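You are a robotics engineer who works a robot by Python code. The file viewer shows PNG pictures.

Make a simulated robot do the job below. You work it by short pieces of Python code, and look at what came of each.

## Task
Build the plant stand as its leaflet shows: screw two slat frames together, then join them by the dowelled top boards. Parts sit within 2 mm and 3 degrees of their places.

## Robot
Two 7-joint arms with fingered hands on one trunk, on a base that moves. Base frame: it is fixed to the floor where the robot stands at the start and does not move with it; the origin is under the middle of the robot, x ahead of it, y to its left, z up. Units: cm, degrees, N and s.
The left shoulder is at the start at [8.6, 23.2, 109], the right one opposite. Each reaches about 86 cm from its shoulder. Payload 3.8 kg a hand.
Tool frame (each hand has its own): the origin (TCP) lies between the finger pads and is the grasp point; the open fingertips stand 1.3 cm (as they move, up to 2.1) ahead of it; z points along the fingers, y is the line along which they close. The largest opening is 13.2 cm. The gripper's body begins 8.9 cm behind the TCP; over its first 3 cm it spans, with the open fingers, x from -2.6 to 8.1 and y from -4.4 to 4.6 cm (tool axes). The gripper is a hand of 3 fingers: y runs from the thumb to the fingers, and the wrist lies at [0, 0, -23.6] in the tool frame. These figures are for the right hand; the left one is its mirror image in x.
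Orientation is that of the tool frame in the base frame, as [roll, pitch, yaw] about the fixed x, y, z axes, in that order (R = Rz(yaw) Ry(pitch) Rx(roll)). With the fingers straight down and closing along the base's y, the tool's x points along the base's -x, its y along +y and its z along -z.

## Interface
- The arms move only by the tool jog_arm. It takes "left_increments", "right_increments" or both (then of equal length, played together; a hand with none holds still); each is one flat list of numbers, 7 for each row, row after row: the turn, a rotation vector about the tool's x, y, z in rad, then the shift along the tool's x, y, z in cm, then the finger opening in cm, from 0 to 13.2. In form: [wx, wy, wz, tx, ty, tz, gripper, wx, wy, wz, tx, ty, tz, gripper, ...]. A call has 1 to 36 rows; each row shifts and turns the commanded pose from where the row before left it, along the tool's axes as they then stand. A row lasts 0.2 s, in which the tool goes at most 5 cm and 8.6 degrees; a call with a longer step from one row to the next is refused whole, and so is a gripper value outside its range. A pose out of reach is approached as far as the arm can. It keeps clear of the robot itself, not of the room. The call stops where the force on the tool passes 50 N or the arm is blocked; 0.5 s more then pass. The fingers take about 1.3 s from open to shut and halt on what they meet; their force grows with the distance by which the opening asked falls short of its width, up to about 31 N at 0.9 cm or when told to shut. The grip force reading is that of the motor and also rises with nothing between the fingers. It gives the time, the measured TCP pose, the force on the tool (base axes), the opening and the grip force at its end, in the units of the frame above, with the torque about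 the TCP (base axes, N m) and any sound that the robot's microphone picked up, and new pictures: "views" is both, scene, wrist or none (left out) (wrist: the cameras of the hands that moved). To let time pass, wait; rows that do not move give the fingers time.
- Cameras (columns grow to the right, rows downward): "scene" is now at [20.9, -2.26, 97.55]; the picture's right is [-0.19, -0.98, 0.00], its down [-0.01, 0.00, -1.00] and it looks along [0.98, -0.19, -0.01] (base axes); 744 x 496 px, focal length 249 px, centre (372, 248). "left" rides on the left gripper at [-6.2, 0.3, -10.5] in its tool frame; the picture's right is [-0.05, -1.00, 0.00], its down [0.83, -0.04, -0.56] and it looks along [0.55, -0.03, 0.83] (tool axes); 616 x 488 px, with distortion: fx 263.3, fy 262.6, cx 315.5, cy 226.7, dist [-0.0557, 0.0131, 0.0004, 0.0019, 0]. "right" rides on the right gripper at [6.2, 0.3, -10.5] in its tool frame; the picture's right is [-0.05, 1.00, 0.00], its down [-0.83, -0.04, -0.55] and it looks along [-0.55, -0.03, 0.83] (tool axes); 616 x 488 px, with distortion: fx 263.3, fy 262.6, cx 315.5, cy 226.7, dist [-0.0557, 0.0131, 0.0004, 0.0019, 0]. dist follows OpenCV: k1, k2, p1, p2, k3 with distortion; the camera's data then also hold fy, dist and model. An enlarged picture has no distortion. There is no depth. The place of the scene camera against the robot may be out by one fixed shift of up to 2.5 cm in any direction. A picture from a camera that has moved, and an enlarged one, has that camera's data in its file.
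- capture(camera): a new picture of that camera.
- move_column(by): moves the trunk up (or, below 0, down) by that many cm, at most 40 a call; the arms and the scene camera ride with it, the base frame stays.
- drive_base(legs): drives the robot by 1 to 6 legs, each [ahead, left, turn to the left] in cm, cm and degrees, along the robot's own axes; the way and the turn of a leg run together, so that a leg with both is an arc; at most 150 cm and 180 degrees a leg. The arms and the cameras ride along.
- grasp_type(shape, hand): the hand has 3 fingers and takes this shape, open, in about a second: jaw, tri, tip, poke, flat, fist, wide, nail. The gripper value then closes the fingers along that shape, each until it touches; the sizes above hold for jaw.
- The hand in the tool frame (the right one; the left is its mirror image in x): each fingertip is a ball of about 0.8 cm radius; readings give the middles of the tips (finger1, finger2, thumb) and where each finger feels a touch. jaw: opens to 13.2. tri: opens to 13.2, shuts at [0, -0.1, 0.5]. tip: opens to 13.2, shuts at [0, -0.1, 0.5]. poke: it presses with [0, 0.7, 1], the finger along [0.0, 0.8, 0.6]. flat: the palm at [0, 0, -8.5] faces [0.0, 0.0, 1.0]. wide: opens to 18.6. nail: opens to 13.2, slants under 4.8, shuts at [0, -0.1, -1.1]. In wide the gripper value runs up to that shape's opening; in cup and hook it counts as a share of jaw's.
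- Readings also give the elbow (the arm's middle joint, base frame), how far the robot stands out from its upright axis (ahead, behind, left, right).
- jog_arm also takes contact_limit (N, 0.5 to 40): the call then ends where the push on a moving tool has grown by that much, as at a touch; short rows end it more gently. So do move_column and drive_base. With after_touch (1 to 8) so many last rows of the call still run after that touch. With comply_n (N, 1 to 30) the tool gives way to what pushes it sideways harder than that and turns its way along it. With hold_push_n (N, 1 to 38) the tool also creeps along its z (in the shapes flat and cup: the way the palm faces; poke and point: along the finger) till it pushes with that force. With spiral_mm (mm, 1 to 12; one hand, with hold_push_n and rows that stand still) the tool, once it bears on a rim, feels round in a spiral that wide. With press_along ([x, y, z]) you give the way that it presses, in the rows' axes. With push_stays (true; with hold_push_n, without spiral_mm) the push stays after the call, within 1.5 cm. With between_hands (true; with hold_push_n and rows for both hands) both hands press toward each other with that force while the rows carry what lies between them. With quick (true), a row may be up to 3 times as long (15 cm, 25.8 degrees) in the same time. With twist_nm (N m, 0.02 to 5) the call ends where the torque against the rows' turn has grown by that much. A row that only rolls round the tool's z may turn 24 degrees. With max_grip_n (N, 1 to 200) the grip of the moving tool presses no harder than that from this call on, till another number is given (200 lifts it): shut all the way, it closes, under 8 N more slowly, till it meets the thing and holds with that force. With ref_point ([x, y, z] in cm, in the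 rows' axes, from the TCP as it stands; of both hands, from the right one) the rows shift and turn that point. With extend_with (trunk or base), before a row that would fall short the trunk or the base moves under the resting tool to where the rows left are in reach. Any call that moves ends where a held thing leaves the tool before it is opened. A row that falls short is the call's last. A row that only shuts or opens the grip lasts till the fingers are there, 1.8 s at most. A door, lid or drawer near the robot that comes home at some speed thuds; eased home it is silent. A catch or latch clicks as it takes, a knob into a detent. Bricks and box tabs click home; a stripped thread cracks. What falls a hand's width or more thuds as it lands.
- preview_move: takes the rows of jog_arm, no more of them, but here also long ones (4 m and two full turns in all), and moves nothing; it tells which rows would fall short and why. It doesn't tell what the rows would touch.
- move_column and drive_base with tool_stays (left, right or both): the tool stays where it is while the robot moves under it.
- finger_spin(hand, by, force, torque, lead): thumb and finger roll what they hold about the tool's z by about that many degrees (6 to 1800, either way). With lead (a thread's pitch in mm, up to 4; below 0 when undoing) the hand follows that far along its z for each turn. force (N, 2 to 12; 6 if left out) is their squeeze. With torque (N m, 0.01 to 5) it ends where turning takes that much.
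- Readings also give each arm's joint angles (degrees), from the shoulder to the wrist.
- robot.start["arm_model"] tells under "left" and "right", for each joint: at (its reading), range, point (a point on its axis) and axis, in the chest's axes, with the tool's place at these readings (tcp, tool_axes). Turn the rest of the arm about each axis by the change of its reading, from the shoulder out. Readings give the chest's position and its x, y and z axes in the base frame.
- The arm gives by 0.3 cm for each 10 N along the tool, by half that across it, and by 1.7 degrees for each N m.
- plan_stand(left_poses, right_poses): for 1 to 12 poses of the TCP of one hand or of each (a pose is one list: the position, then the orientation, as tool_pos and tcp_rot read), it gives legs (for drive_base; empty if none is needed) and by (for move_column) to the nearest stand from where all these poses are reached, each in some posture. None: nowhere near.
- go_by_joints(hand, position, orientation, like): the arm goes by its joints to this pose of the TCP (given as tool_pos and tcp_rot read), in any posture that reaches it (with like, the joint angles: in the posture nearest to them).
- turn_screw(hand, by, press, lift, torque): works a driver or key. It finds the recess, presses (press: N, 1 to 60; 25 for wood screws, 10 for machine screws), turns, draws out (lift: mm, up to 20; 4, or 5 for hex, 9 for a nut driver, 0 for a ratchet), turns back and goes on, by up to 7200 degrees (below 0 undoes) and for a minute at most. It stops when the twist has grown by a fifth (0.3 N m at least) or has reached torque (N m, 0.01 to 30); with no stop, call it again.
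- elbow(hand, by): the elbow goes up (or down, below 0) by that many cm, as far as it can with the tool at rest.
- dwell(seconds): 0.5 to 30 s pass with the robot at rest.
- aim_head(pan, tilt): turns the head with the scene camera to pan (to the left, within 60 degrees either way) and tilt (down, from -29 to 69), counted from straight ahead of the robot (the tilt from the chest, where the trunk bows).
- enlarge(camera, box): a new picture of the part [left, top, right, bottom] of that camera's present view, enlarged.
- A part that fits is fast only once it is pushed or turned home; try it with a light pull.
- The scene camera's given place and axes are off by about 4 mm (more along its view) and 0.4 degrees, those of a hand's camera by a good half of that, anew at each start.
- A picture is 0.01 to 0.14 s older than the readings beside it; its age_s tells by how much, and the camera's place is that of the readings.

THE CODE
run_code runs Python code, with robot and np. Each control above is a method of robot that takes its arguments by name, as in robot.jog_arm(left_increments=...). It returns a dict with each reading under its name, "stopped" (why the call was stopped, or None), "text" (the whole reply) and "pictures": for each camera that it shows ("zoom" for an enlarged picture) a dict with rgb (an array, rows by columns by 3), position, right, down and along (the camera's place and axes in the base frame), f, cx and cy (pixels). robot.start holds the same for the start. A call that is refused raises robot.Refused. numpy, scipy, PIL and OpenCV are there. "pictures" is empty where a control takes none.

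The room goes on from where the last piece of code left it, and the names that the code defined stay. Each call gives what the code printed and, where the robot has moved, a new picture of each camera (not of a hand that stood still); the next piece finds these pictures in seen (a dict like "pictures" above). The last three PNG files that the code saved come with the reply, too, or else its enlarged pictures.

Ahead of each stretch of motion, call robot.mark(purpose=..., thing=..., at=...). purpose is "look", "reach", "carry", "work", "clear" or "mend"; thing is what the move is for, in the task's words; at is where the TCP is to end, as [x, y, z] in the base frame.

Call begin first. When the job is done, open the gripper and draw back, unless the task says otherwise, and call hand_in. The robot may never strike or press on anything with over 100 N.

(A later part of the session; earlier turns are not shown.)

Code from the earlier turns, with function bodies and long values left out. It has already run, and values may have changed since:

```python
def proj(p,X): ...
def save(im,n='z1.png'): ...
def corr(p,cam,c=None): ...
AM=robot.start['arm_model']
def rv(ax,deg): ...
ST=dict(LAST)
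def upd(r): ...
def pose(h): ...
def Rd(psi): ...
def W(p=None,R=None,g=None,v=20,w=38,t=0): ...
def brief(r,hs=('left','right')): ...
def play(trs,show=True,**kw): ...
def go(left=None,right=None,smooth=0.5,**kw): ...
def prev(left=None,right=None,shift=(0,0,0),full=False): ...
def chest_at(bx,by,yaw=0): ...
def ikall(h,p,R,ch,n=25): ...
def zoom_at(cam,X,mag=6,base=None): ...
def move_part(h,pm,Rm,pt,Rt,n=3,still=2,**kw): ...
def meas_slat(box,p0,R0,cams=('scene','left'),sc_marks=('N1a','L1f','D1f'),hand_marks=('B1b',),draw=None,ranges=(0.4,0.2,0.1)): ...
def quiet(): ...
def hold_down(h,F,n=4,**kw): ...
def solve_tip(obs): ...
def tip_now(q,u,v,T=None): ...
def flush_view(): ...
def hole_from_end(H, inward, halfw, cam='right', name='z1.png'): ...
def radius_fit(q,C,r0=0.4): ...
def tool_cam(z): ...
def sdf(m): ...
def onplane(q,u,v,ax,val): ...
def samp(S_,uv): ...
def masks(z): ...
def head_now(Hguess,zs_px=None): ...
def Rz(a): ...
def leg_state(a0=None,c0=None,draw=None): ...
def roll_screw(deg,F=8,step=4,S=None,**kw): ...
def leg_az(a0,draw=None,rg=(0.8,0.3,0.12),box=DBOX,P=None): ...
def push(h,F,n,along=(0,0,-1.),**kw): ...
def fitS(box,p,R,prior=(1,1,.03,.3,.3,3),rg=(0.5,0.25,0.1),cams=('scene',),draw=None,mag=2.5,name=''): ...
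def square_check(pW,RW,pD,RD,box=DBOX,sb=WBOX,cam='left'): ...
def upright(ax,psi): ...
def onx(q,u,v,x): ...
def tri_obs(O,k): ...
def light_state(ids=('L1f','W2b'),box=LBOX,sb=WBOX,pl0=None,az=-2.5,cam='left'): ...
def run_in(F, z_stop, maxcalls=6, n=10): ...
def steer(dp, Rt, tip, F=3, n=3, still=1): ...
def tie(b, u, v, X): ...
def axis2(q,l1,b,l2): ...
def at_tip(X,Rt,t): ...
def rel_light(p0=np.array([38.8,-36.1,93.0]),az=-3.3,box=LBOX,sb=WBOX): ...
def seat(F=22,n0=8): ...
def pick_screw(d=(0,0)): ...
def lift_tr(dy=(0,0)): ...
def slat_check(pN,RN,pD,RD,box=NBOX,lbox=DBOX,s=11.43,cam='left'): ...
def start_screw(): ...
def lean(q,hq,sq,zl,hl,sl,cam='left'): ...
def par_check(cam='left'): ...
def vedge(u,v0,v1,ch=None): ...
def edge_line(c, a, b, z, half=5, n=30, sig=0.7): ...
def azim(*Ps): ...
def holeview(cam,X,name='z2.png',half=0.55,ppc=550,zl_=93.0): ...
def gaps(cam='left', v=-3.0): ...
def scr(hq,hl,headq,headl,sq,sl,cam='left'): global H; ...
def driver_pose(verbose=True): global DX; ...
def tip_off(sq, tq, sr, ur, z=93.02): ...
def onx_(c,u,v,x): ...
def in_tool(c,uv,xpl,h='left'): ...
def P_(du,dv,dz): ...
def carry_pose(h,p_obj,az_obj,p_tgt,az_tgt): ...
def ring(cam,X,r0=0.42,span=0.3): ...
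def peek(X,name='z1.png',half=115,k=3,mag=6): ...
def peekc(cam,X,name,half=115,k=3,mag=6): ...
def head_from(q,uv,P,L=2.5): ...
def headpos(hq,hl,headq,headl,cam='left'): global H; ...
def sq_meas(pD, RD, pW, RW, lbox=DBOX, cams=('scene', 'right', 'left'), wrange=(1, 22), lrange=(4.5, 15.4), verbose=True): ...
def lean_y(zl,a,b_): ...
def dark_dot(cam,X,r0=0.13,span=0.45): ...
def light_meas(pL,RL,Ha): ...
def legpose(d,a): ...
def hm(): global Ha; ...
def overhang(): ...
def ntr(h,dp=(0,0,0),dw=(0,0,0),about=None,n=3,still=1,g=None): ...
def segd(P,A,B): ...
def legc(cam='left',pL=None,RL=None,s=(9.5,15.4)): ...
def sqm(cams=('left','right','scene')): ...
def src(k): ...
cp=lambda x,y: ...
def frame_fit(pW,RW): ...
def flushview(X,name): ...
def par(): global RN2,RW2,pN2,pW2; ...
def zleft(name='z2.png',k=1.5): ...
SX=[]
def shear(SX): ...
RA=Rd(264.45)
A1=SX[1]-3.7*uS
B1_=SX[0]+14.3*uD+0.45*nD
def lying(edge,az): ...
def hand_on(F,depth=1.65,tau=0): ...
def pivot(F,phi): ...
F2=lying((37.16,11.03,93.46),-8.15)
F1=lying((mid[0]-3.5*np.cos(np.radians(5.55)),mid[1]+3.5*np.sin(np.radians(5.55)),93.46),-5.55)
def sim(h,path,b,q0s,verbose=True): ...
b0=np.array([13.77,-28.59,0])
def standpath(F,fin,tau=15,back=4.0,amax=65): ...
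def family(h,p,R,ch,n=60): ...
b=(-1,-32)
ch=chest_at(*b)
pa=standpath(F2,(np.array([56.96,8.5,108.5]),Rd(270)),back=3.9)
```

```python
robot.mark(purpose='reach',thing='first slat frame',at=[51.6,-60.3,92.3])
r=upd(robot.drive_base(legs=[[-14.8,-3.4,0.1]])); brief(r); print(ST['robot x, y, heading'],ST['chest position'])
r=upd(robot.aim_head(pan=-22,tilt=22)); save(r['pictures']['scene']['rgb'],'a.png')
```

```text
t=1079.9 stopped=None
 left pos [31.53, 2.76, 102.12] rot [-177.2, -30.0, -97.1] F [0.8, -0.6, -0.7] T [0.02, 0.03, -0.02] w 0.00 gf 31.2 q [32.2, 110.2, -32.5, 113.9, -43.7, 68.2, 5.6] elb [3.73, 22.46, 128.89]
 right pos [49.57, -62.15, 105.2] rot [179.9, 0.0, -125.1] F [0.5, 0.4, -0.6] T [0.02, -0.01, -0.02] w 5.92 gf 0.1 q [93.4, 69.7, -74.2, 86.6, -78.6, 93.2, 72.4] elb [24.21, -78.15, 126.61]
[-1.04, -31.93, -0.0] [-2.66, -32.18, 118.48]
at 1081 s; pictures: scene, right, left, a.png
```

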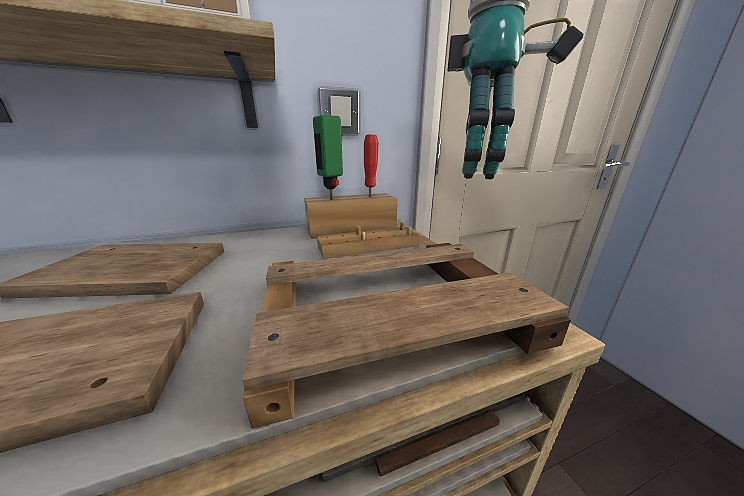

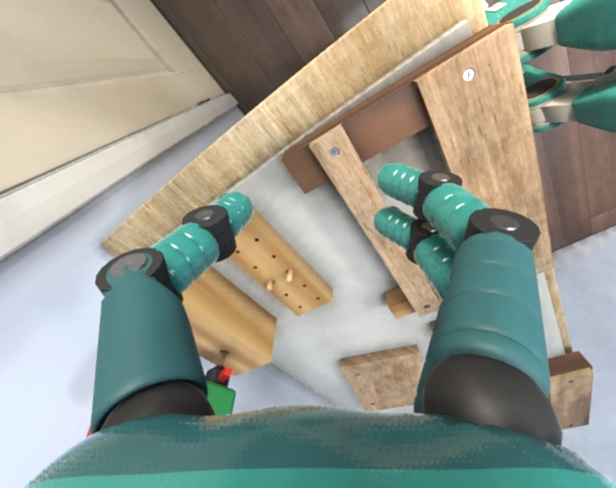

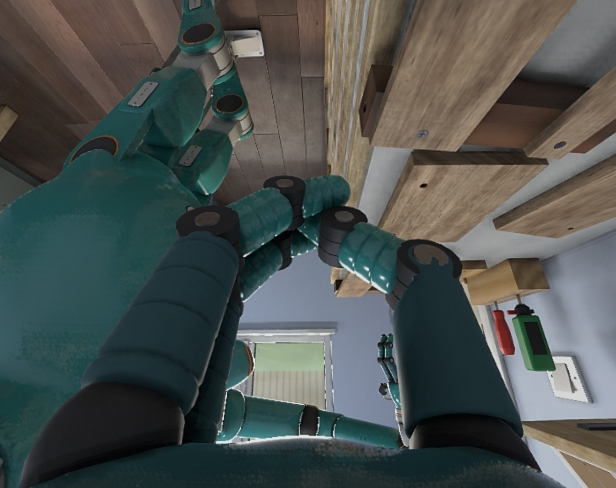

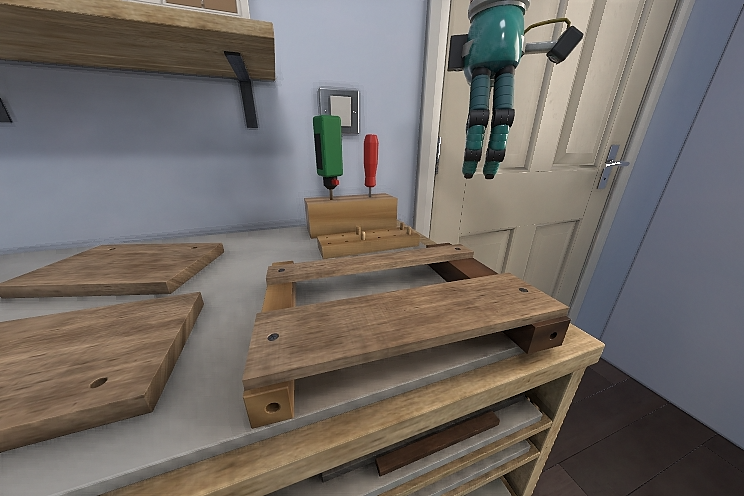

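```python
for cam in('scene','right'):
    S2=[]
    for X in SX:
        try:
            Xn,c,im=ring(cam,X,span=0.45); S2.append(Xn)
        except Exception as e: S2.append(None)
    print(cam,[None if x is None else (x-X).round(2) for x,X in zip(S2,SX)])
    if all(x is not None for x in S2): shear(S2)
RB1=Rd(353.6)
wl=[W([40,-14,103],None,3.0),W(A1+[0,2,7],RA,9.0),W(A1+[0,0,3],RA,9.0),W(A1,RA,9.0,v=7)]
wr=[W(B1_+[0,0,6],Rd(345),6.0,w=45),W(B1_+[0,0,3.5],RB1,6.0),W(B1_,RB1,6.0,v=7)]
prev(left=wl,right=wr)
```

```text
scene [array([-0.09,  0.04,  0.  ]), array([-0.1 ,  0.02,  0.  ]), array([-0.08,  0.04,  0.  ]), array([-0.06,  0.03,  0.  ])]
slats -5.51 -5.70 legs -6.47 -6.29 len [23.54, 23.58, 11.43, 11.51, 26.06, 26.34]
right [array([-0.02, -0.08,  0.  ]), array([-0.22, -0.26,  0.  ]), array([ 0.01, -0.05,  0.  ]), array([-0.04, -0.02,  0.  ])]
slats -5.09 -5.54 legs -6.31 -5.11 len [23.36, 23.6, 11.44, 11.63, 26.09, 26.23]
every row is in reach
left fingertips at the last pose, as now bent (base frame): [[40.2, -38.2, 94.3], [39.4, -40.5, 94.0], [39.2, -39.3, 94.3]]
right fingertips at the last pose, as now bent (base frame): [[52.4, -64.2, 92.2], [50.0, -64.0, 92.4], [52.0, -56.4, 92.5]]
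at 1088 s; pictures: scene, 4592_zoom.png, 4594_zoom.png, 4596_zoom.png
```

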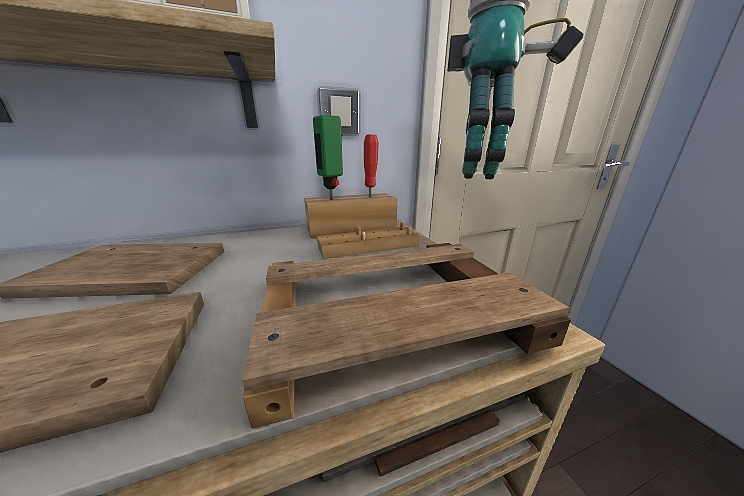

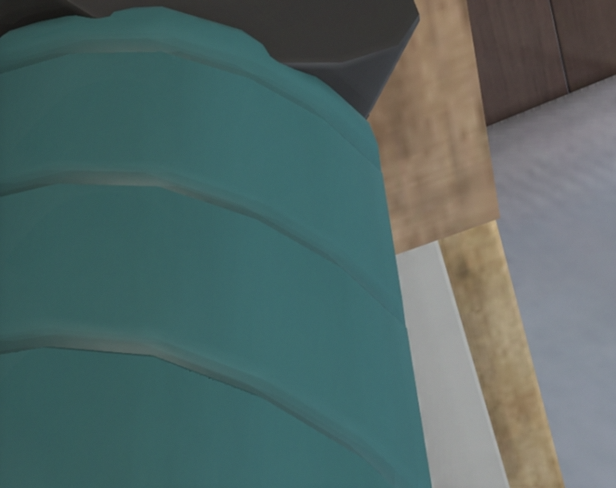

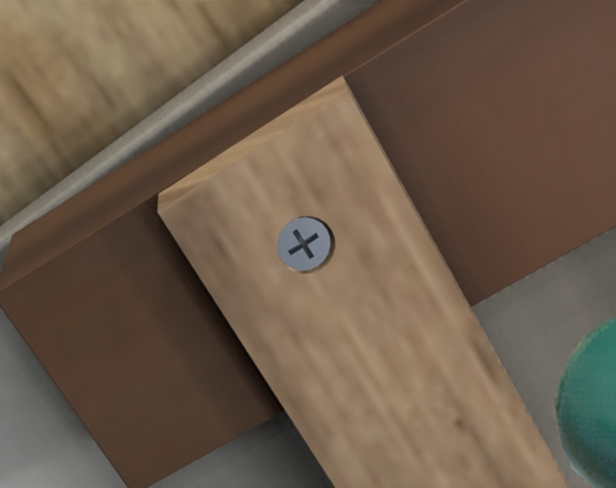

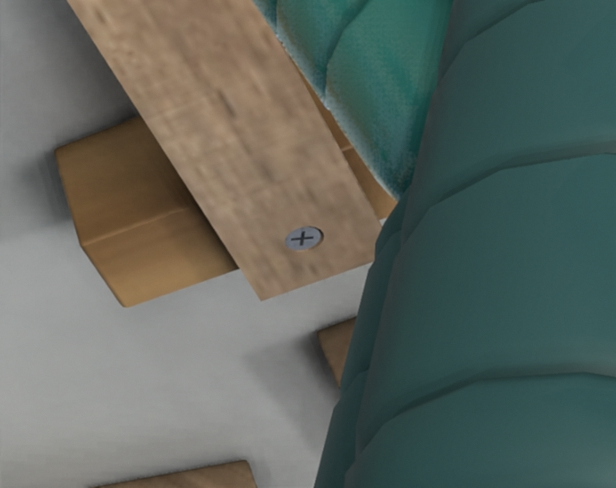

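```python
robot.mark(purpose='reach',thing='first slat frame',at=B1_.round(1).tolist())
r=go(left=wl,right=wr)
```

```text
t=1093.5 stopped=None
 left pos [39.41, -39.34, 94.34] rot [-179.6, -0.1, -95.5] F [-1.1, -0.3, -0.3] T [0.01, 0.03, -0.01] w 8.95 gf 0.0 q [90.6, 20.0, -70.1, 88.1, -95.8, 92.2, 79.8] elb [33.82, -10.01, 117.16]
 right pos [51.68, -60.31, 92.87] rot [180.0, -0.4, -6.2] F [-0.7, -0.1, 0.0] T [0.02, 0.01, -0.03] w 5.92 gf 0.0 q [81.2, 61.8, -73.9, 83.5, -88.3, 82.9, -45.1] elb [26.78, -76.37, 119.85]
  left joints allow a turn about the tool's z of: [250.0, -100.0]
  right joints allow a turn about the tool's z of: [210.0, -120.0]
  left err [0.114 0.005 0.44 ] 0.42 deg
  right err [ 0.036 -0.028  0.57 ] 0.45 deg
at 1094 s; pictures: scene, right, left
```

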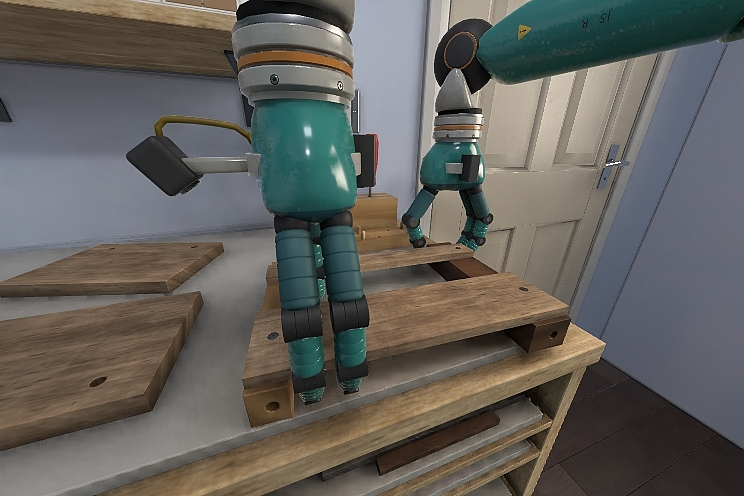

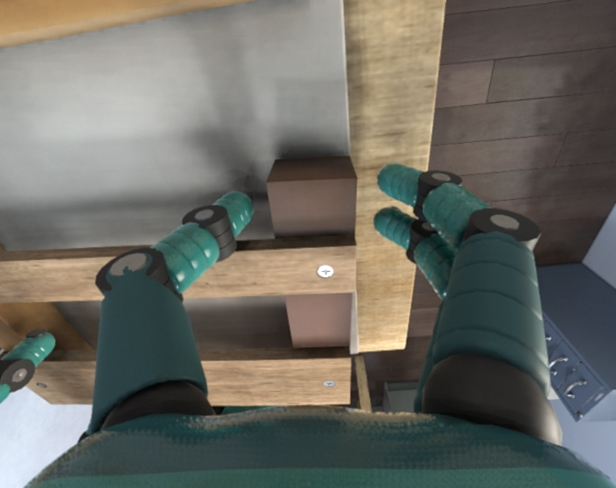

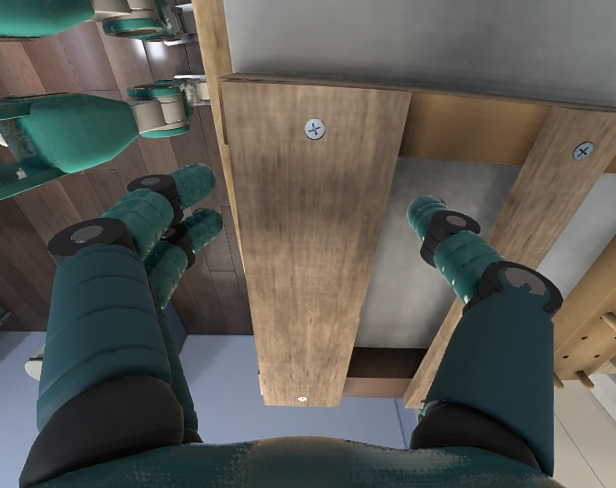

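```python
r=upd(robot.preview_move(left_increments=[0,0,0,0,0,0,9.0])) if False else None
c=robot.capture(camera='left')['pictures']['left']; pl,Rl=pose('left'); print('left cam',c['position'], pl+Rl@[-6.2,0.3,-10.5])
c=robot.capture(camera='right')['pictures']['right']; pr,Rr=pose('right'); print('right cam',c['position'], pr+Rr@[6.2,0.3,-10.5])
print(ST['left_fingertips'],ST['right_fingertips'])
```

```text
left cam [ 39.41 -33.16 104.9 ] [ 39.634 -33.115 104.827]
right cam [ 57.73 -61.29 103.4 ] [ 57.738 -61.27  103.413]
[[-1.14, 5.17, 0.61], [1.1, 5.19, 0.55], [0.05, -5.45, 0.47]] [[1.17, 3.78, 0.56], [-1.15, 3.78, 0.45], [0.02, -3.98, 0.4]]
at 1094 s; pictures: none, as the robot has not moved
```

```python
tl=ntr('left',(-0.12,0,-0.36),n=2,still=0,g=8.0); tr_=ntr('right',(-0.03,0.03,-0.5),n=2,still=0,g=5.0)
tl+=[(tl[-1][0],tl[-1][1],0)]*4; tr_+=[(tr_[-1][0],tr_[-1][1],0)]*4
r=play({'left':tl,'right':tr_})
```

```text
t=1096.4 stopped=None
 left pos [39.33, -39.4, 93.91] rot [-179.6, -0.1, -95.4] F [0.7, -0.9, 0.8] T [0.02, 0.02, 0.03] w 6.29 gf 31.3 q [90.3, 20.1, -70.3, 88.4, -96.0, 91.9, 80.0] elb [34.05, -9.76, 116.54]
 right pos [51.48, -60.35, 92.35] rot [180.0, -0.4, -6.2] F [-0.9, 1.1, 0.4] T [-0.06, 0.03, 0.0] w 3.53 gf 31.3 q [80.8, 61.7, -74.1, 83.7, -88.6, 82.4, -44.8] elb [26.34, -76.56, 119.68]
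  left joints allow a turn about the tool's z of: [250.0, -100.0]
  right joints allow a turn about the tool's z of: [210.0, -120.0]
  left_touch: [[-1.14, 3.49, 0.49], [1.2, 3.5, 0.5], [0.03, -3.53, 0.35]]
  right_touch: [[1.23, 2.01, 0.46], [-1.22, 2.01, 0.46], [-0.05, -2.03, 0.44]]
  left err [ 0.04 -0.06 -0.07] 0.10 deg
  right err [-0.17 -0.07 -0.02] 0.00 deg
at 1096 s; pictures: scene, right, left
```

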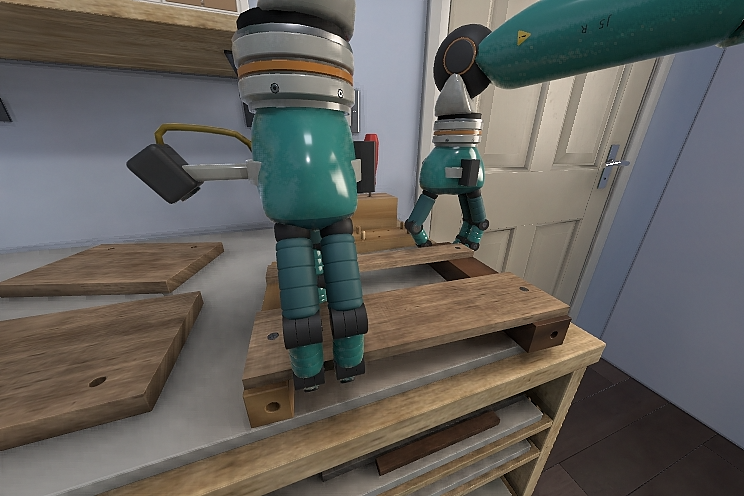

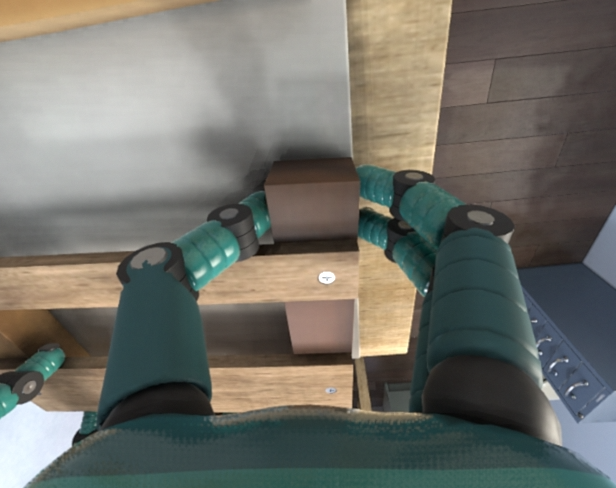

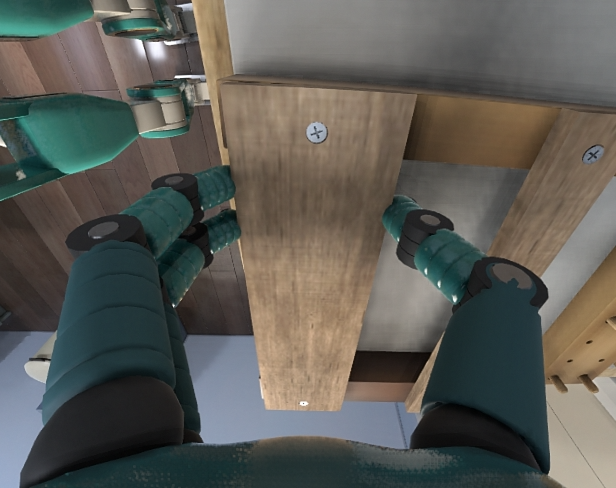

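```python
def corner(cam,ids,SXg,span=0.3):
    P={i:ring(cam,SXg[i],span=span)[0] for i in ids}
    a=lambda d: np.degrees(np.arctan2(d[1],d[0]))
    return P,a
def meas1(G):
    P,a=corner('left',(0,1,3),G)
    sl=a(P[1]-P[0])-90; lg=a(P[3]-P[1])
    Q,a=corner('right',(0,2),G); lg2=a(Q[2]-Q[0])
    T,a=corner('scene',(0,1,2),G); 
    print('left: slat %.2f leg %.2f shear %.2f | right: dark leg %.2f | scene: slat %.2f dark %.2f shear %.2f'%(sl,lg,lg-sl,lg2,a(T[1]-T[0])-90,a(T[2]-T[0]),a(T[2]-T[0])-a(T[1]-T[0])+90))
    print('  ',{i:P[i].round(2) for i in P},{i:Q[i].round(2) for i in Q},{i:T[i].round(2) for i in T})
    return P,Q,T
G1=[np.array([x[0],x[1],93.92]) for x in SX]
M0=meas1(G1)
```

```text
left: slat -5.43 leg -6.22 shear -0.80 | right: dark leg -6.16 | scene: slat -5.51 dark -6.35 shear -0.84
   {0: array([ 37.09, -59.36,  93.92]), 1: array([ 39.33, -35.83,  93.92]), 3: array([ 50.82, -37.09,  93.92])} {0: array([ 37.42, -59.1 ,  93.92]), 2: array([ 48.8 , -60.32,  93.92])} {0: array([ 37.33, -59.14,  93.92]), 1: array([ 39.6 , -35.65,  93.92]), 2: array([ 48.71, -60.4 ,  93.92])}
at 1096 s; pictures: 4616_zoom.png, 4618_zoom.png, 4620_zoom.png
```

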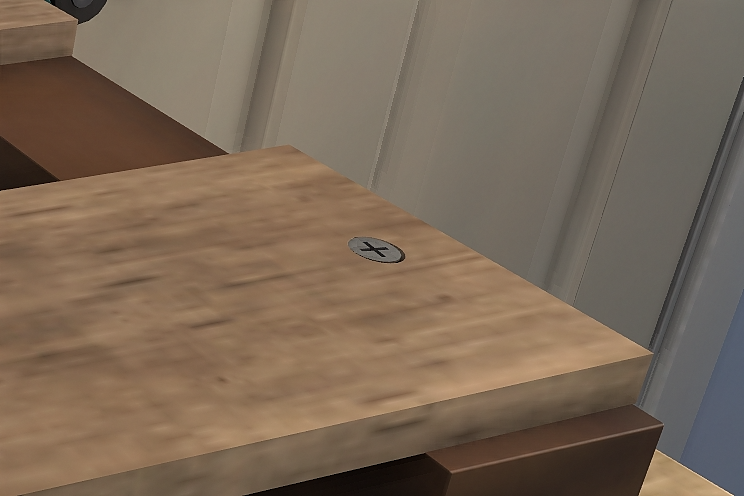

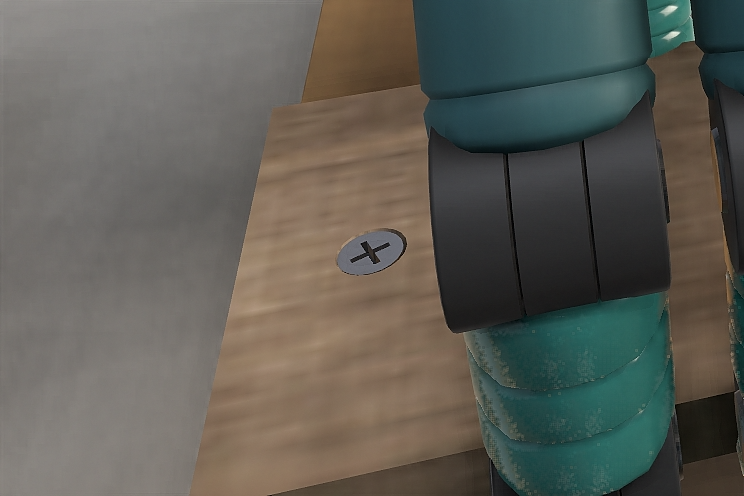

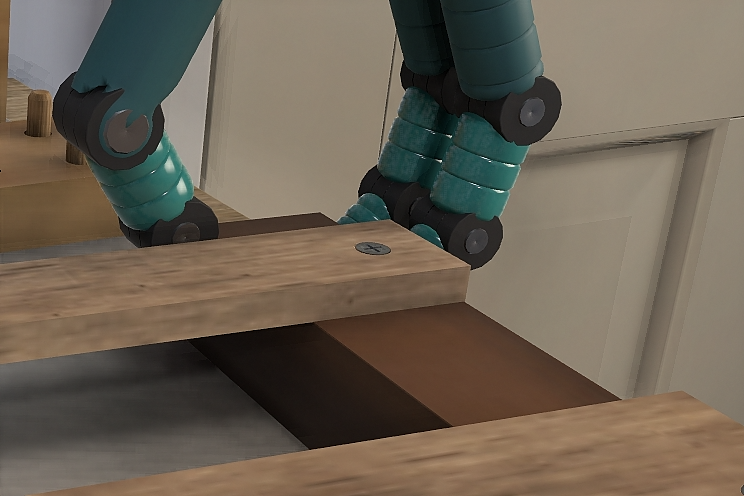

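```python
pl,_=pose('left'); pr,_=pose('right'); dg=pl-pr; dg[2]=0; dg/=np.linalg.norm(dg); print(dg)
robot.mark(purpose='work',thing='first slat frame (squaring it)',at=(pr+0.4*dg).round(1).tolist())
SQ=0.4
r=play({'left':ntr('left',-0.4*dg,n=4,still=2),'right':ntr('right',0.4*dg,n=4,still=2)})
M1=meas1(G1)
```

```text
[-0.502  0.865  0.   ]
t=1097.6 stopped=None
 left pos [39.39, -39.35, 93.88] rot [-179.9, 0.4, -95.5] F [-2.4, 6.3, -0.1] T [0.02, 0.04, -0.02] w 6.30 gf 32.0 q [90.4, 19.6, -70.4, 87.6, -95.9, 92.2, 79.6] elb [33.63, -10.23, 116.72]
 right pos [51.49, -60.29, 92.18] rot [179.6, -0.6, -6.3] F [3.4, -5.5, 0.1] T [-0.13, -0.01, 0.04] w 3.49 gf 31.1 q [80.8, 61.7, -74.2, 84.0, -89.0, 82.4, -44.4] elb [26.34, -76.56, 119.68]
  left joints allow a turn about the tool's z of: [250.0, -100.0]
  right joints allow a turn about the tool's z of: [210.0, -120.0]
  left_touch: [[-1.19, 3.71, 0.5], [1.15, 3.67, 0.39], [0.0, -3.33, 0.46]]
  right_touch: [[1.12, 2.1, 0.47], [-1.19, 2.1, 0.52], [-0.05, -1.88, 0.34]]
  left err [-0.141  0.396 -0.03 ] 0.59 deg
  right err [ 0.211 -0.286 -0.17 ] 0.46 deg
left: slat -5.47 leg -6.07 shear -0.60 | right: dark leg -6.22 | scene: slat -5.56 dark -6.11 shear -0.56
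   {0: array([ 37.19, -59.06,  93.92]), 1: array([ 39.42, -35.79,  93.92]), 3: array([ 50.77, -37.  ,  93.92])} {0: array([ 37.42, -59.14,  93.92]), 2: array([ 48.75, -60.37,  93.92])} {0: array([ 37.29, -59.17,  93.92]), 1: array([ 39.57, -35.7 ,  93.92]), 2: array([ 48.62, -60.38,  93.92])}
at 1098 s; pictures: scene, 4633_zoom.png, 4635_zoom.png, 4637_zoom.png
```

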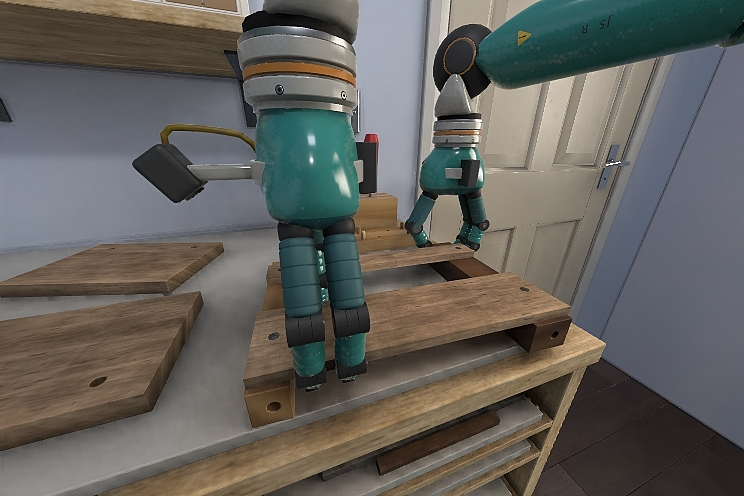

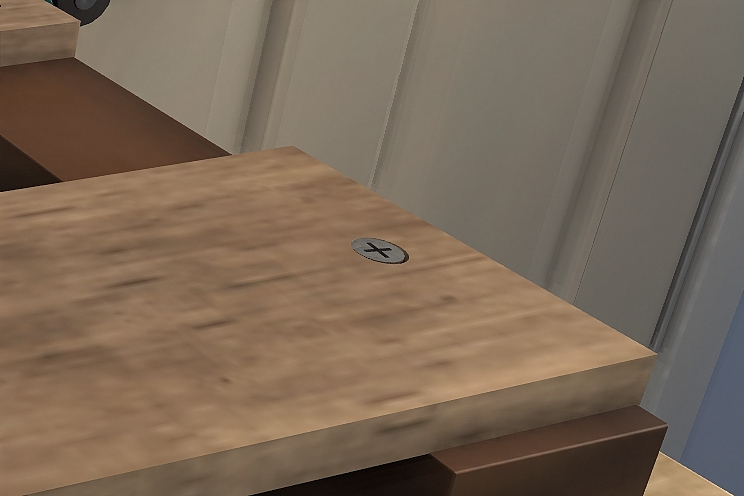

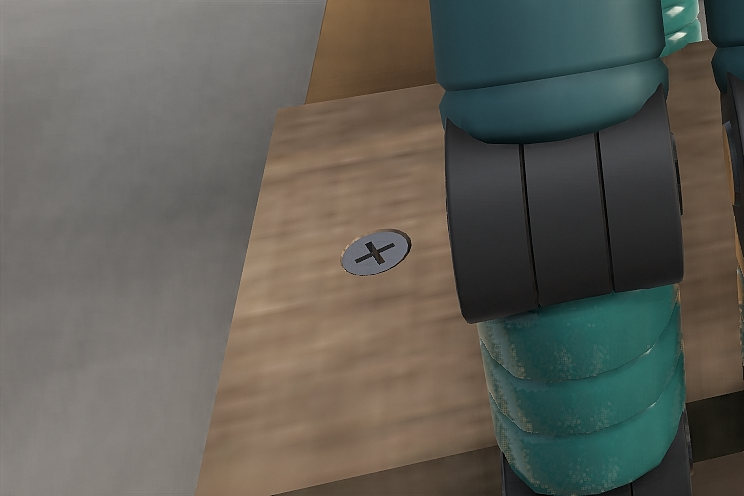

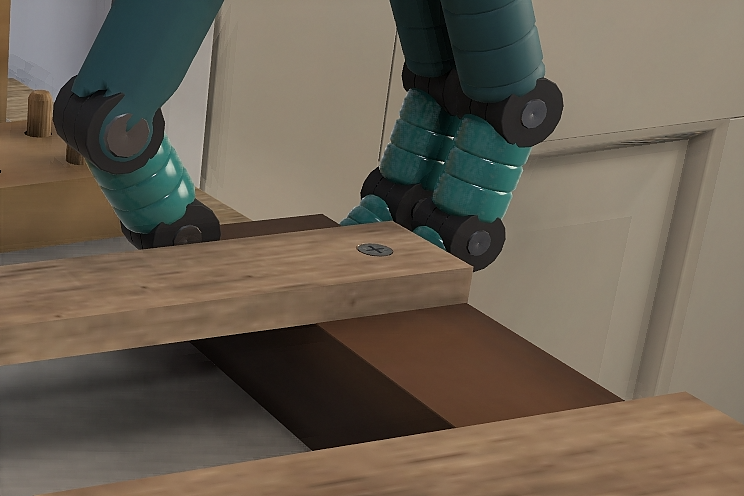

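```python
def sq(d,n=4):
    global SQ
    SQ+=d
    r=play({'left':ntr('left',-d*dg,n=n,still=3),'right':ntr('right',d*dg,n=n,still=3)})
    print('SQ',SQ,'F',np.dot(r['left_force'],dg).round(1),-np.dot(r['right_force'],dg).round(1))
    return r
r=sq(0.4); M2=meas1(G1); save(seen['left']['rgb'] if False else robot.capture(camera='left')['pictures']['left']['rgb'],'a.png')
```

```text
t=1099.1 stopped=None
 left pos [39.39, -39.56, 93.83] rot [-179.9, 0.5, -95.6] F [-6.1, 11.2, 0.5] T [0.01, 0.12, -0.08] w 6.33 gf 30.9 q [90.6, 19.2, -70.5, 86.8, -95.7, 92.3, 79.2] elb [33.85, -10.37, 117.01]
 right pos [51.4, -60.2, 92.21] rot [179.4, -0.6, -6.3] F [6.9, -10.5, 0.4] T [-0.16, 0.0, 0.11] w 3.48 gf 30.9 q [80.9, 61.7, -74.2, 84.5, -89.3, 82.5, -43.8] elb [26.34, -76.56, 119.68]
  left joints allow a turn about the tool's z of: [250.0, -90.0]
  right joints allow a turn about the tool's z of: [210.0, -120.0]
  left_touch: [[-1.21, 3.77, 0.46], [1.23, 3.67, 0.46], [0.02, -3.35, 0.28]]
  right_touch: [[1.11, 2.27, 0.5], [-1.15, 2.31, 0.54], [-0.01, -1.67, 0.36]]
  left err [-0.201  0.136 -0.05 ] 0.14 deg
  right err [ 0.111 -0.256  0.03 ] 0.20 deg
SQ 0.8 F 12.7 12.5
left: slat -5.51 leg -6.31 shear -0.80 | right: dark leg -6.28 | scene: slat -5.72 dark -6.18 shear -0.46
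   {0: array([ 37.04, -59.39,  93.92]), 1: array([ 39.31, -35.89,  93.92]), 3: array([ 50.74, -37.15,  93.92])} {0: array([ 37.54, -59.34,  93.92]), 2: array([ 48.77, -60.57,  93.92])} {0: array([ 37.21, -59.28,  93.92]), 1: array([ 39.56, -35.8 ,  93.92]), 2: array([ 48.55, -60.5 ,  93.92])}
at 1099 s; pictures: scene, a.png
```

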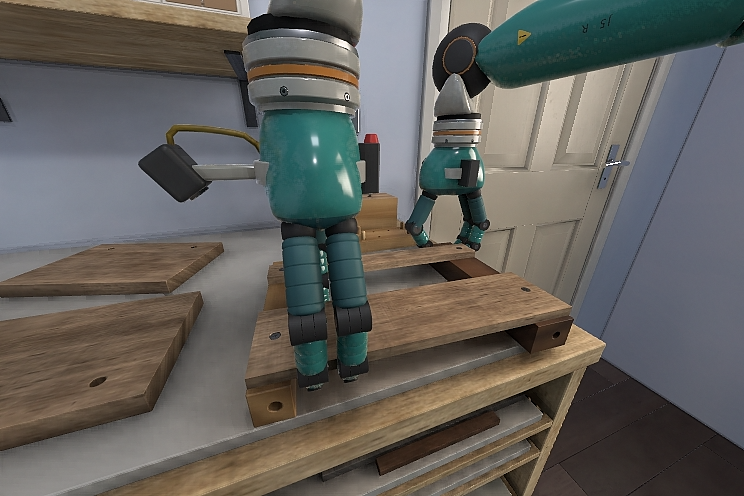

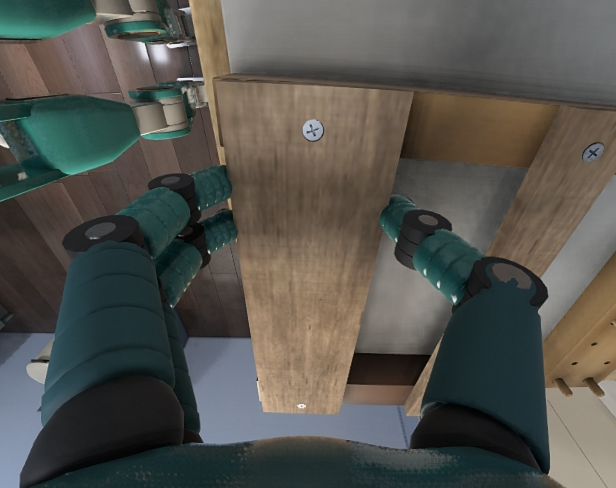

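```python
def edge_az(cam,A,B,z,half_cm=0.25,seg=3.0,mag=4):
    A=np.array(A,float);B=np.array(B,float); L=np.linalg.norm(B-A); u=(B-A)/L; n=np.array([-u[1],u[0],0]); P=[]
    base=robot.capture(camera=cam)['pictures'][cam]
    k=max(1,int(round(L/seg)))
    for i in range(k):
        a3=A+u*L*i/k; b3=A+u*L*(i+1)/k
        zz=zoom_at(cam,(a3+b3)/2,mag=mag,base=base)
        if zz is None: continue
        c=corr(zz,cam); a,b=proj(c,np.array([a3,b3])); h,w=zz['rgb'].shape[:2]
        if min(a.min(),b.min())<8 or max(a[0],b[0])>w-8 or max(a[1],b[1])>h-8: continue
        nn=np.linalg.norm(proj(c,(a3+b3)/2+half_cm*n)[0]-proj(c,(a3+b3)/2)[0])
        Pp,az,sd=edge_line(c,a,b,z,half=max(min(nn,20),3),n=14)
        if sd<0.008: P.append(Pp)
    if not P: return None
    Pa=np.vstack(P); m=Pa.mean(0); v=np.linalg.svd((Pa-m)[:,:2])[2][0]; v=v*np.sign(v@u[:2]); e=(Pa-m)[:,:2]@[-v[1],v[0]]
    return float(np.degrees(np.arctan2(v[1],v[0]))),float(np.ptp(Pa[:,:2]@v)),float(e.std()),m
GL={i:M2[0][i].copy() for i in M2[0]}; GS={i:M2[2][i].copy() for i in M2[2]}
def meas2():
    a=lambda d: np.degrees(np.arctan2(d[1],d[0]))
    for G,cam in((GL,'left'),(GS,'scene')):
        for i in G: G[i]=ring(cam,G[i],span=0.24)[0]
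    us=GL[1]-GL[0]; us/=np.linalg.norm(us); ul=np.array([us[1],-us[0],0])
    e1=edge_az('left',GL[1]+3.5*ul-19*us,GL[1]+3.5*ul-7.0*us,93.92); e1b=edge_az('left',GL[1]-3.5*ul-22*us,GL[1]-3.5*ul-7.0*us,93.92)
    e2=edge_az('left',GL[1]+4.0*ul-1.15*us,GL[1]+9.4*ul-1.25*us,93.0)
    print('left: screws slat %.2f leg %.2f shear %.2f len %.2f %.2f'%(a(GL[1]-GL[0])-90,a(GL[3]-GL[1]),a(GL[3]-GL[1])-a(GL[1]-GL[0])+90,np.linalg.norm(GL[1]-GL[0]),np.linalg.norm(GL[3]-GL[1])),' edges',[None if e is None else np.round(e[:3],3) for e in(e1,e1b,e2)])
    print('scene: slat %.2f dark %.2f shear %.2f len %.2f %.2f'%(a(GS[1]-GS[0])-90,a(GS[2]-GS[0]),a(GS[2]-GS[0])-a(GS[1]-GS[0])+90,np.linalg.norm(GS[1]-GS[0]),np.linalg.norm(GS[2]-GS[0])))
meas2(); meas2()
ims=[ring('left',GL[i],span=0.1)[2] for i in(0,1,3)]; save(np.hstack([im[144:344,208:408] for im in ims]),'a.png')
```

```text
left: screws slat -5.65 leg -6.18 shear -0.53 len 23.62 11.53  edges [array([84.317, 11.998,  0.001]), array([83.885, 15.045,  0.038]), None]
scene: slat -5.72 dark -6.22 shear -0.50 len 23.59 11.40
left: screws slat -5.64 leg -6.18 shear -0.54 len 23.59 11.53  edges [array([84.314, 11.997,  0.001]), array([83.884, 15.046,  0.037]), array([-6.637,  2.469,  0.002])]
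scene: slat -5.72 dark -6.18 shear -0.46 len 23.59 11.40
at 1099 s; pictures: a.png
```

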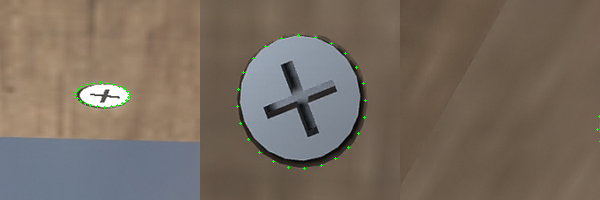

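```python
r=sq(0.42); meas2(); save(robot.capture(camera='left')['pictures']['left']['rgb'],'a.png')
```

```text
t=1100.6 stopped=None
 left pos [39.54, -39.69, 93.86] rot [179.8, 0.8, -95.7] F [-9.7, 17.9, 2.4] T [0.09, 0.19, -0.19] w 6.33 gf 31.8 q [90.8, 18.4, -70.6, 85.4, -95.6, 92.5, 78.4] elb [33.9, -10.98, 117.08]
 right pos [51.36, -60.13, 92.36] rot [178.9, -0.9, -6.6] F [11.0, -16.4, 0.4] T [-0.24, -0.04, 0.14] w 3.49 gf 31.3 q [80.9, 61.7, -74.3, 84.9, -89.7, 82.6, -43.3] elb [26.34, -76.56, 119.68]
  left joints allow a turn about the tool's z of: [250.0, -90.0]
  right joints allow a turn about the tool's z of: [210.0, -130.0]
  left_touch: [[-1.2, 3.87, 0.51], [1.24, 3.83, 0.46], [-0.03, -3.21, 0.3]]
  right_touch: [[1.11, 2.43, 0.53], [-1.23, 2.57, 0.59], [0.07, -1.5, 0.27]]
  left err [-0.061  0.233  0.03 ] 0.44 deg
  right err [ 0.171 -0.293  0.15 ] 0.66 deg
SQ 1.22 F 20.4 19.7
left: screws slat -5.84 leg -6.13 shear -0.29 len 23.59 11.55  edges [array([84.107, 12.001,  0.001]), array([83.577, 12.046,  0.034]), array([-6.526,  5.824,  0.003])]
scene: slat -5.94 dark -6.22 shear -0.28 len 23.57 11.40
at 1101 s; pictures: scene, a.png
```

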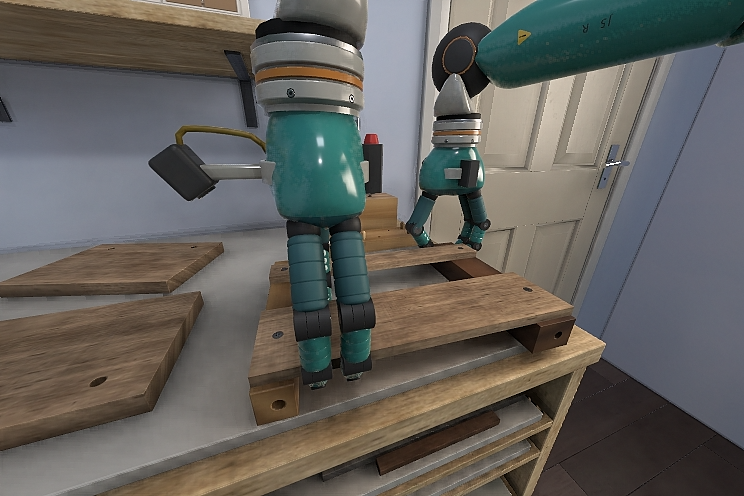

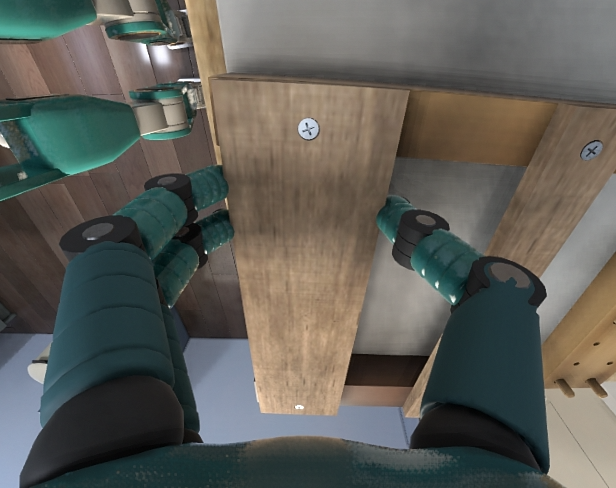

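```python
r=sq(0.38); meas2(); save(robot.capture(camera='left')['pictures']['left']['rgb'],'a.png')
```

```text
t=1102.1 stopped=None
 left pos [39.74, -40.11, 93.77] rot [179.5, 1.0, -96.1] F [-12.8, 21.2, 2.7] T [0.06, 0.22, -0.32] w 6.41 gf 31.2 q [91.1, 17.8, -70.6, 84.3, -95.4, 92.7, 77.7] elb [33.44, -11.16, 116.87]
 right pos [51.4, -60.17, 92.37] rot [178.5, -1.2, -6.5] F [13.2, -20.6, 0.1] T [-0.35, -0.06, 0.24] w 3.51 gf 30.5 q [81.0, 61.6, -74.4, 85.3, -90.1, 82.7, -42.8] elb [26.51, -76.42, 119.86]
  left joints allow a turn about the tool's z of: [250.0, -90.0]
  right joints allow a turn about the tool's z of: [210.0, -130.0]
  left_touch: [[-1.15, 3.98, 0.46], [1.19, 4.04, 0.57], [-0.01, -3.02, 0.38]]
  right_touch: [[1.14, 2.61, 0.54], [-1.22, 2.69, 0.59], [0.0, -1.25, 0.3]]
  left err [ 0.009 -0.091 -0.09 ] 0.54 deg
  right err [ 0.231 -0.369  0.01 ] 0.51 deg
SQ 1.6 F 24.8 24.4
left: screws slat -5.97 leg -5.97 shear -0.00 len 23.44 11.43  edges [array([83.988, 11.998,  0.001]), array([83.694, 15.038,  0.031]), array([-6.361,  5.358,  0.003])]
scene: slat -6.01 dark -5.99 shear 0.02 len 23.58 11.40
at 1102 s; pictures: scene, a.png
```

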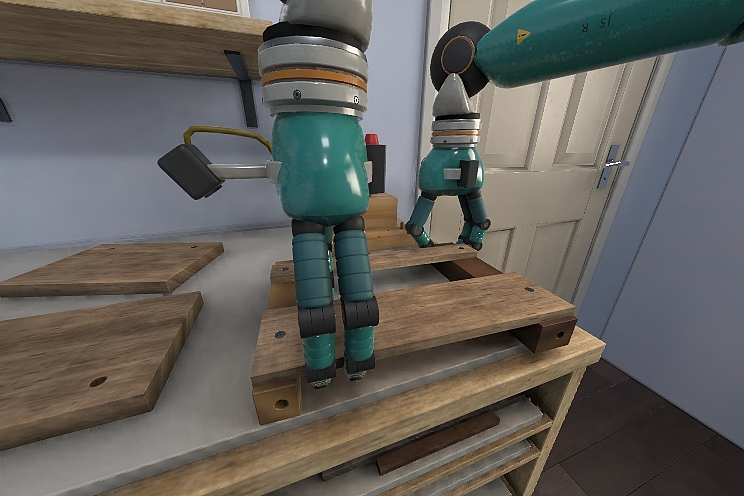

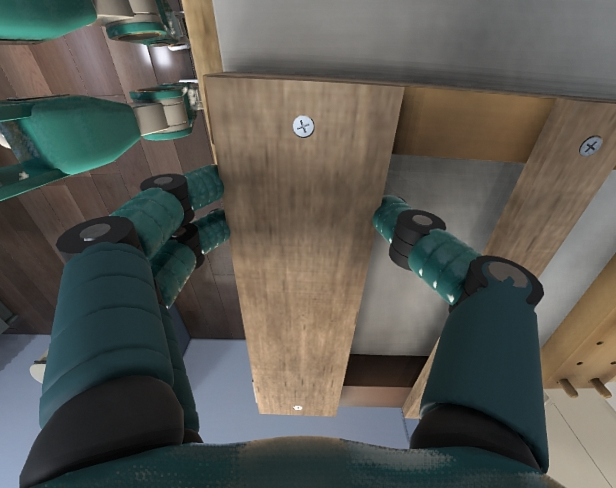

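```python
r=sq(0.22); meas2(); save(robot.capture(camera='left')['pictures']['left']['rgb'],'a.png')
```

```text
t=1103.6 stopped=None
 left pos [39.72, -40.18, 93.85] rot [179.5, 1.0, -96.3] F [-14.5, 22.5, 0.8] T [0.09, 0.17, -0.32] w 6.42 gf 31.3 q [91.2, 17.6, -70.6, 83.9, -95.4, 92.7, 77.3] elb [33.7, -11.46, 117.04]
 right pos [51.26, -59.95, 92.3] rot [178.5, -1.2, -6.5] F [13.4, -23.1, 0.1] T [-0.35, 0.02, 0.29] w 3.50 gf 30.6 q [81.0, 61.7, -74.5, 85.7, -90.2, 82.8, -42.4] elb [26.63, -76.26, 119.8]
  left joints allow a turn about the tool's z of: [250.0, -90.0]
  right joints allow a turn about the tool's z of: [210.0, -130.0]
  left_touch: [[-1.21, 4.18, 0.47], [1.18, 4.06, 0.57], [0.03, -2.84, 0.34]]
  right_touch: [[1.09, 2.74, 0.6], [-1.23, 2.71, 0.58], [0.11, -1.35, 0.32]]
  left err [-0.13  0.12  0.08] 0.20 deg
  right err [-0.03  0.03 -0.07] 0.00 deg
SQ 1.82 F 26.7 26.7
left: screws slat -6.26 leg -6.04 shear 0.22 len 23.54 11.44  edges [array([83.755, 12.   ,  0.001]), array([83.421, 15.037,  0.028]), array([-6.348,  2.677,  0.001])]
scene: slat -6.25 dark -5.99 shear 0.26 len 23.59 11.40
at 1104 s; pictures: scene, a.png
```

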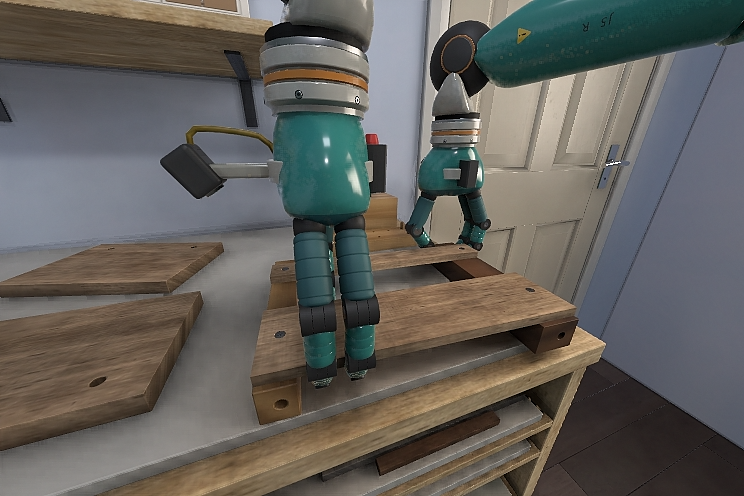

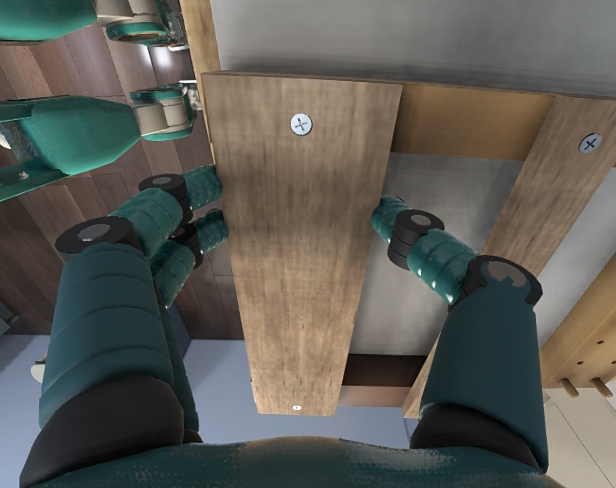

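```python
r=sq(0.25); meas2(); save(robot.capture(camera='left')['pictures']['left']['rgb'],'a.png')
```

```text
t=1105.1 stopped=None
 left pos [39.78, -40.37, 93.87] rot [179.5, 1.1, -96.4] F [-14.7, 22.5, 1.3] T [0.11, 0.14, -0.44] w 6.44 gf 30.6 q [91.3, 17.3, -70.7, 83.5, -95.4, 92.7, 77.2] elb [33.76, -11.67, 116.88]
 right pos [51.06, -59.94, 92.33] rot [178.5, -1.2, -6.4] F [14.8, -24.3, 0.1] T [-0.37, -0.02, 0.31] w 3.55 gf 30.7 q [81.1, 61.7, -74.5, 86.1, -90.3, 82.8, -42.1] elb [26.63, -76.26, 119.8]
  left joints allow a turn about the tool's z of: [250.0, -90.0]
  right joints allow a turn about the tool's z of: [210.0, -130.0]
  left_touch: [[-1.02, 4.23, 0.6], [1.23, 4.19, 0.48], [-0.04, -2.76, 0.33]]
  right_touch: [[1.17, 2.82, 0.64], [-1.28, 2.77, 0.63], [0.0, -1.23, 0.18]]
  left err [-0.065  0.026  0.02 ] 0.14 deg
  right err [-0.075 -0.206  0.03 ] 0.10 deg
SQ 2.0700000000000003 F 26.8 28.4
left: screws slat -6.48 leg -6.01 shear 0.47 len 23.60 11.49  edges [array([83.506, 12.002,  0.001]), array([83.209, 15.037,  0.029]), None]
scene: slat -6.56 dark -6.01 shear 0.54 len 23.59 11.41
at 1105 s; pictures: scene, a.png
```

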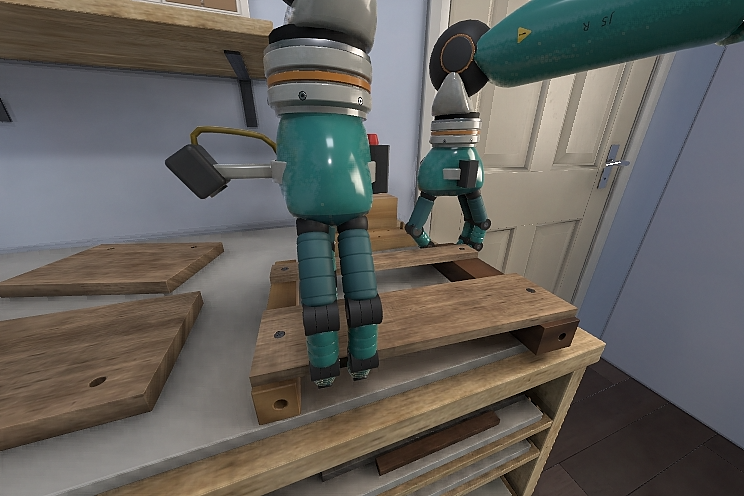

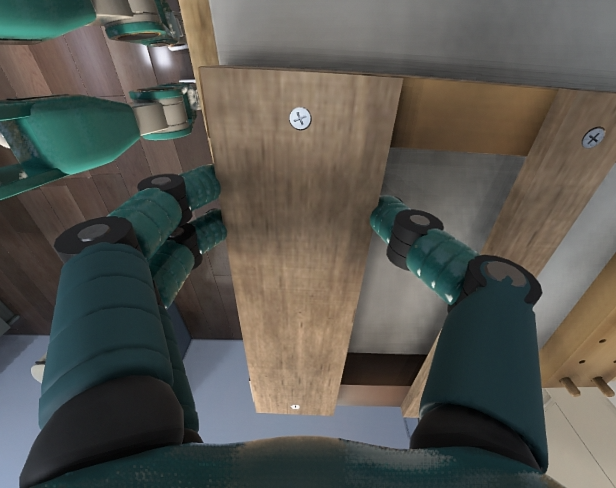

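```python
r=sq(0.22); meas2(); save(robot.capture(camera='left')['pictures']['left']['rgb'],'a.png')
```

```text
t=1106.6 stopped=None
 left pos [39.8, -40.48, 93.92] rot [179.5, 1.1, -96.4] F [-15.1, 23.6, 1.6] T [0.13, 0.16, -0.5] w 6.49 gf 31.1 q [91.4, 17.0, -70.7, 82.9, -95.5, 92.6, 76.9] elb [33.35, -11.75, 116.84]
 right pos [50.91, -59.58, 92.36] rot [178.5, -1.3, -6.6] F [14.7, -24.0, -0.7] T [-0.33, -0.03, 0.27] w 3.55 gf 31.3 q [81.1, 61.7, -74.4, 86.5, -90.3, 82.8, -41.6] elb [26.63, -76.26, 119.8]
  left joints allow a turn about the tool's z of: [250.0, -90.0]
  right joints allow a turn about the tool's z of: [210.0, -130.0]
  left_touch: [[-1.02, 4.23, 0.59], [1.19, 4.13, 0.47], [-0.03, -2.81, 0.27]]
  right_touch: [[1.2, 2.75, 0.61], [-1.13, 2.82, 0.61], [-0.03, -1.16, 0.19]]
  left err [-0.09  0.08  0.05] 0.00 deg
  right err [-0.04  0.17  0.03] 0.22 deg
SQ 2.2900000000000005 F 28.0 28.1
left: screws slat -7.21 leg -6.52 shear 0.69 len 23.83 11.48  edges [array([82.735, 12.004,  0.001]), array([82.479, 15.041,  0.03 ]), None]
scene: slat -7.47 dark -4.80 shear 2.67 len 23.60 11.40
at 1107 s; pictures: scene, a.png
```

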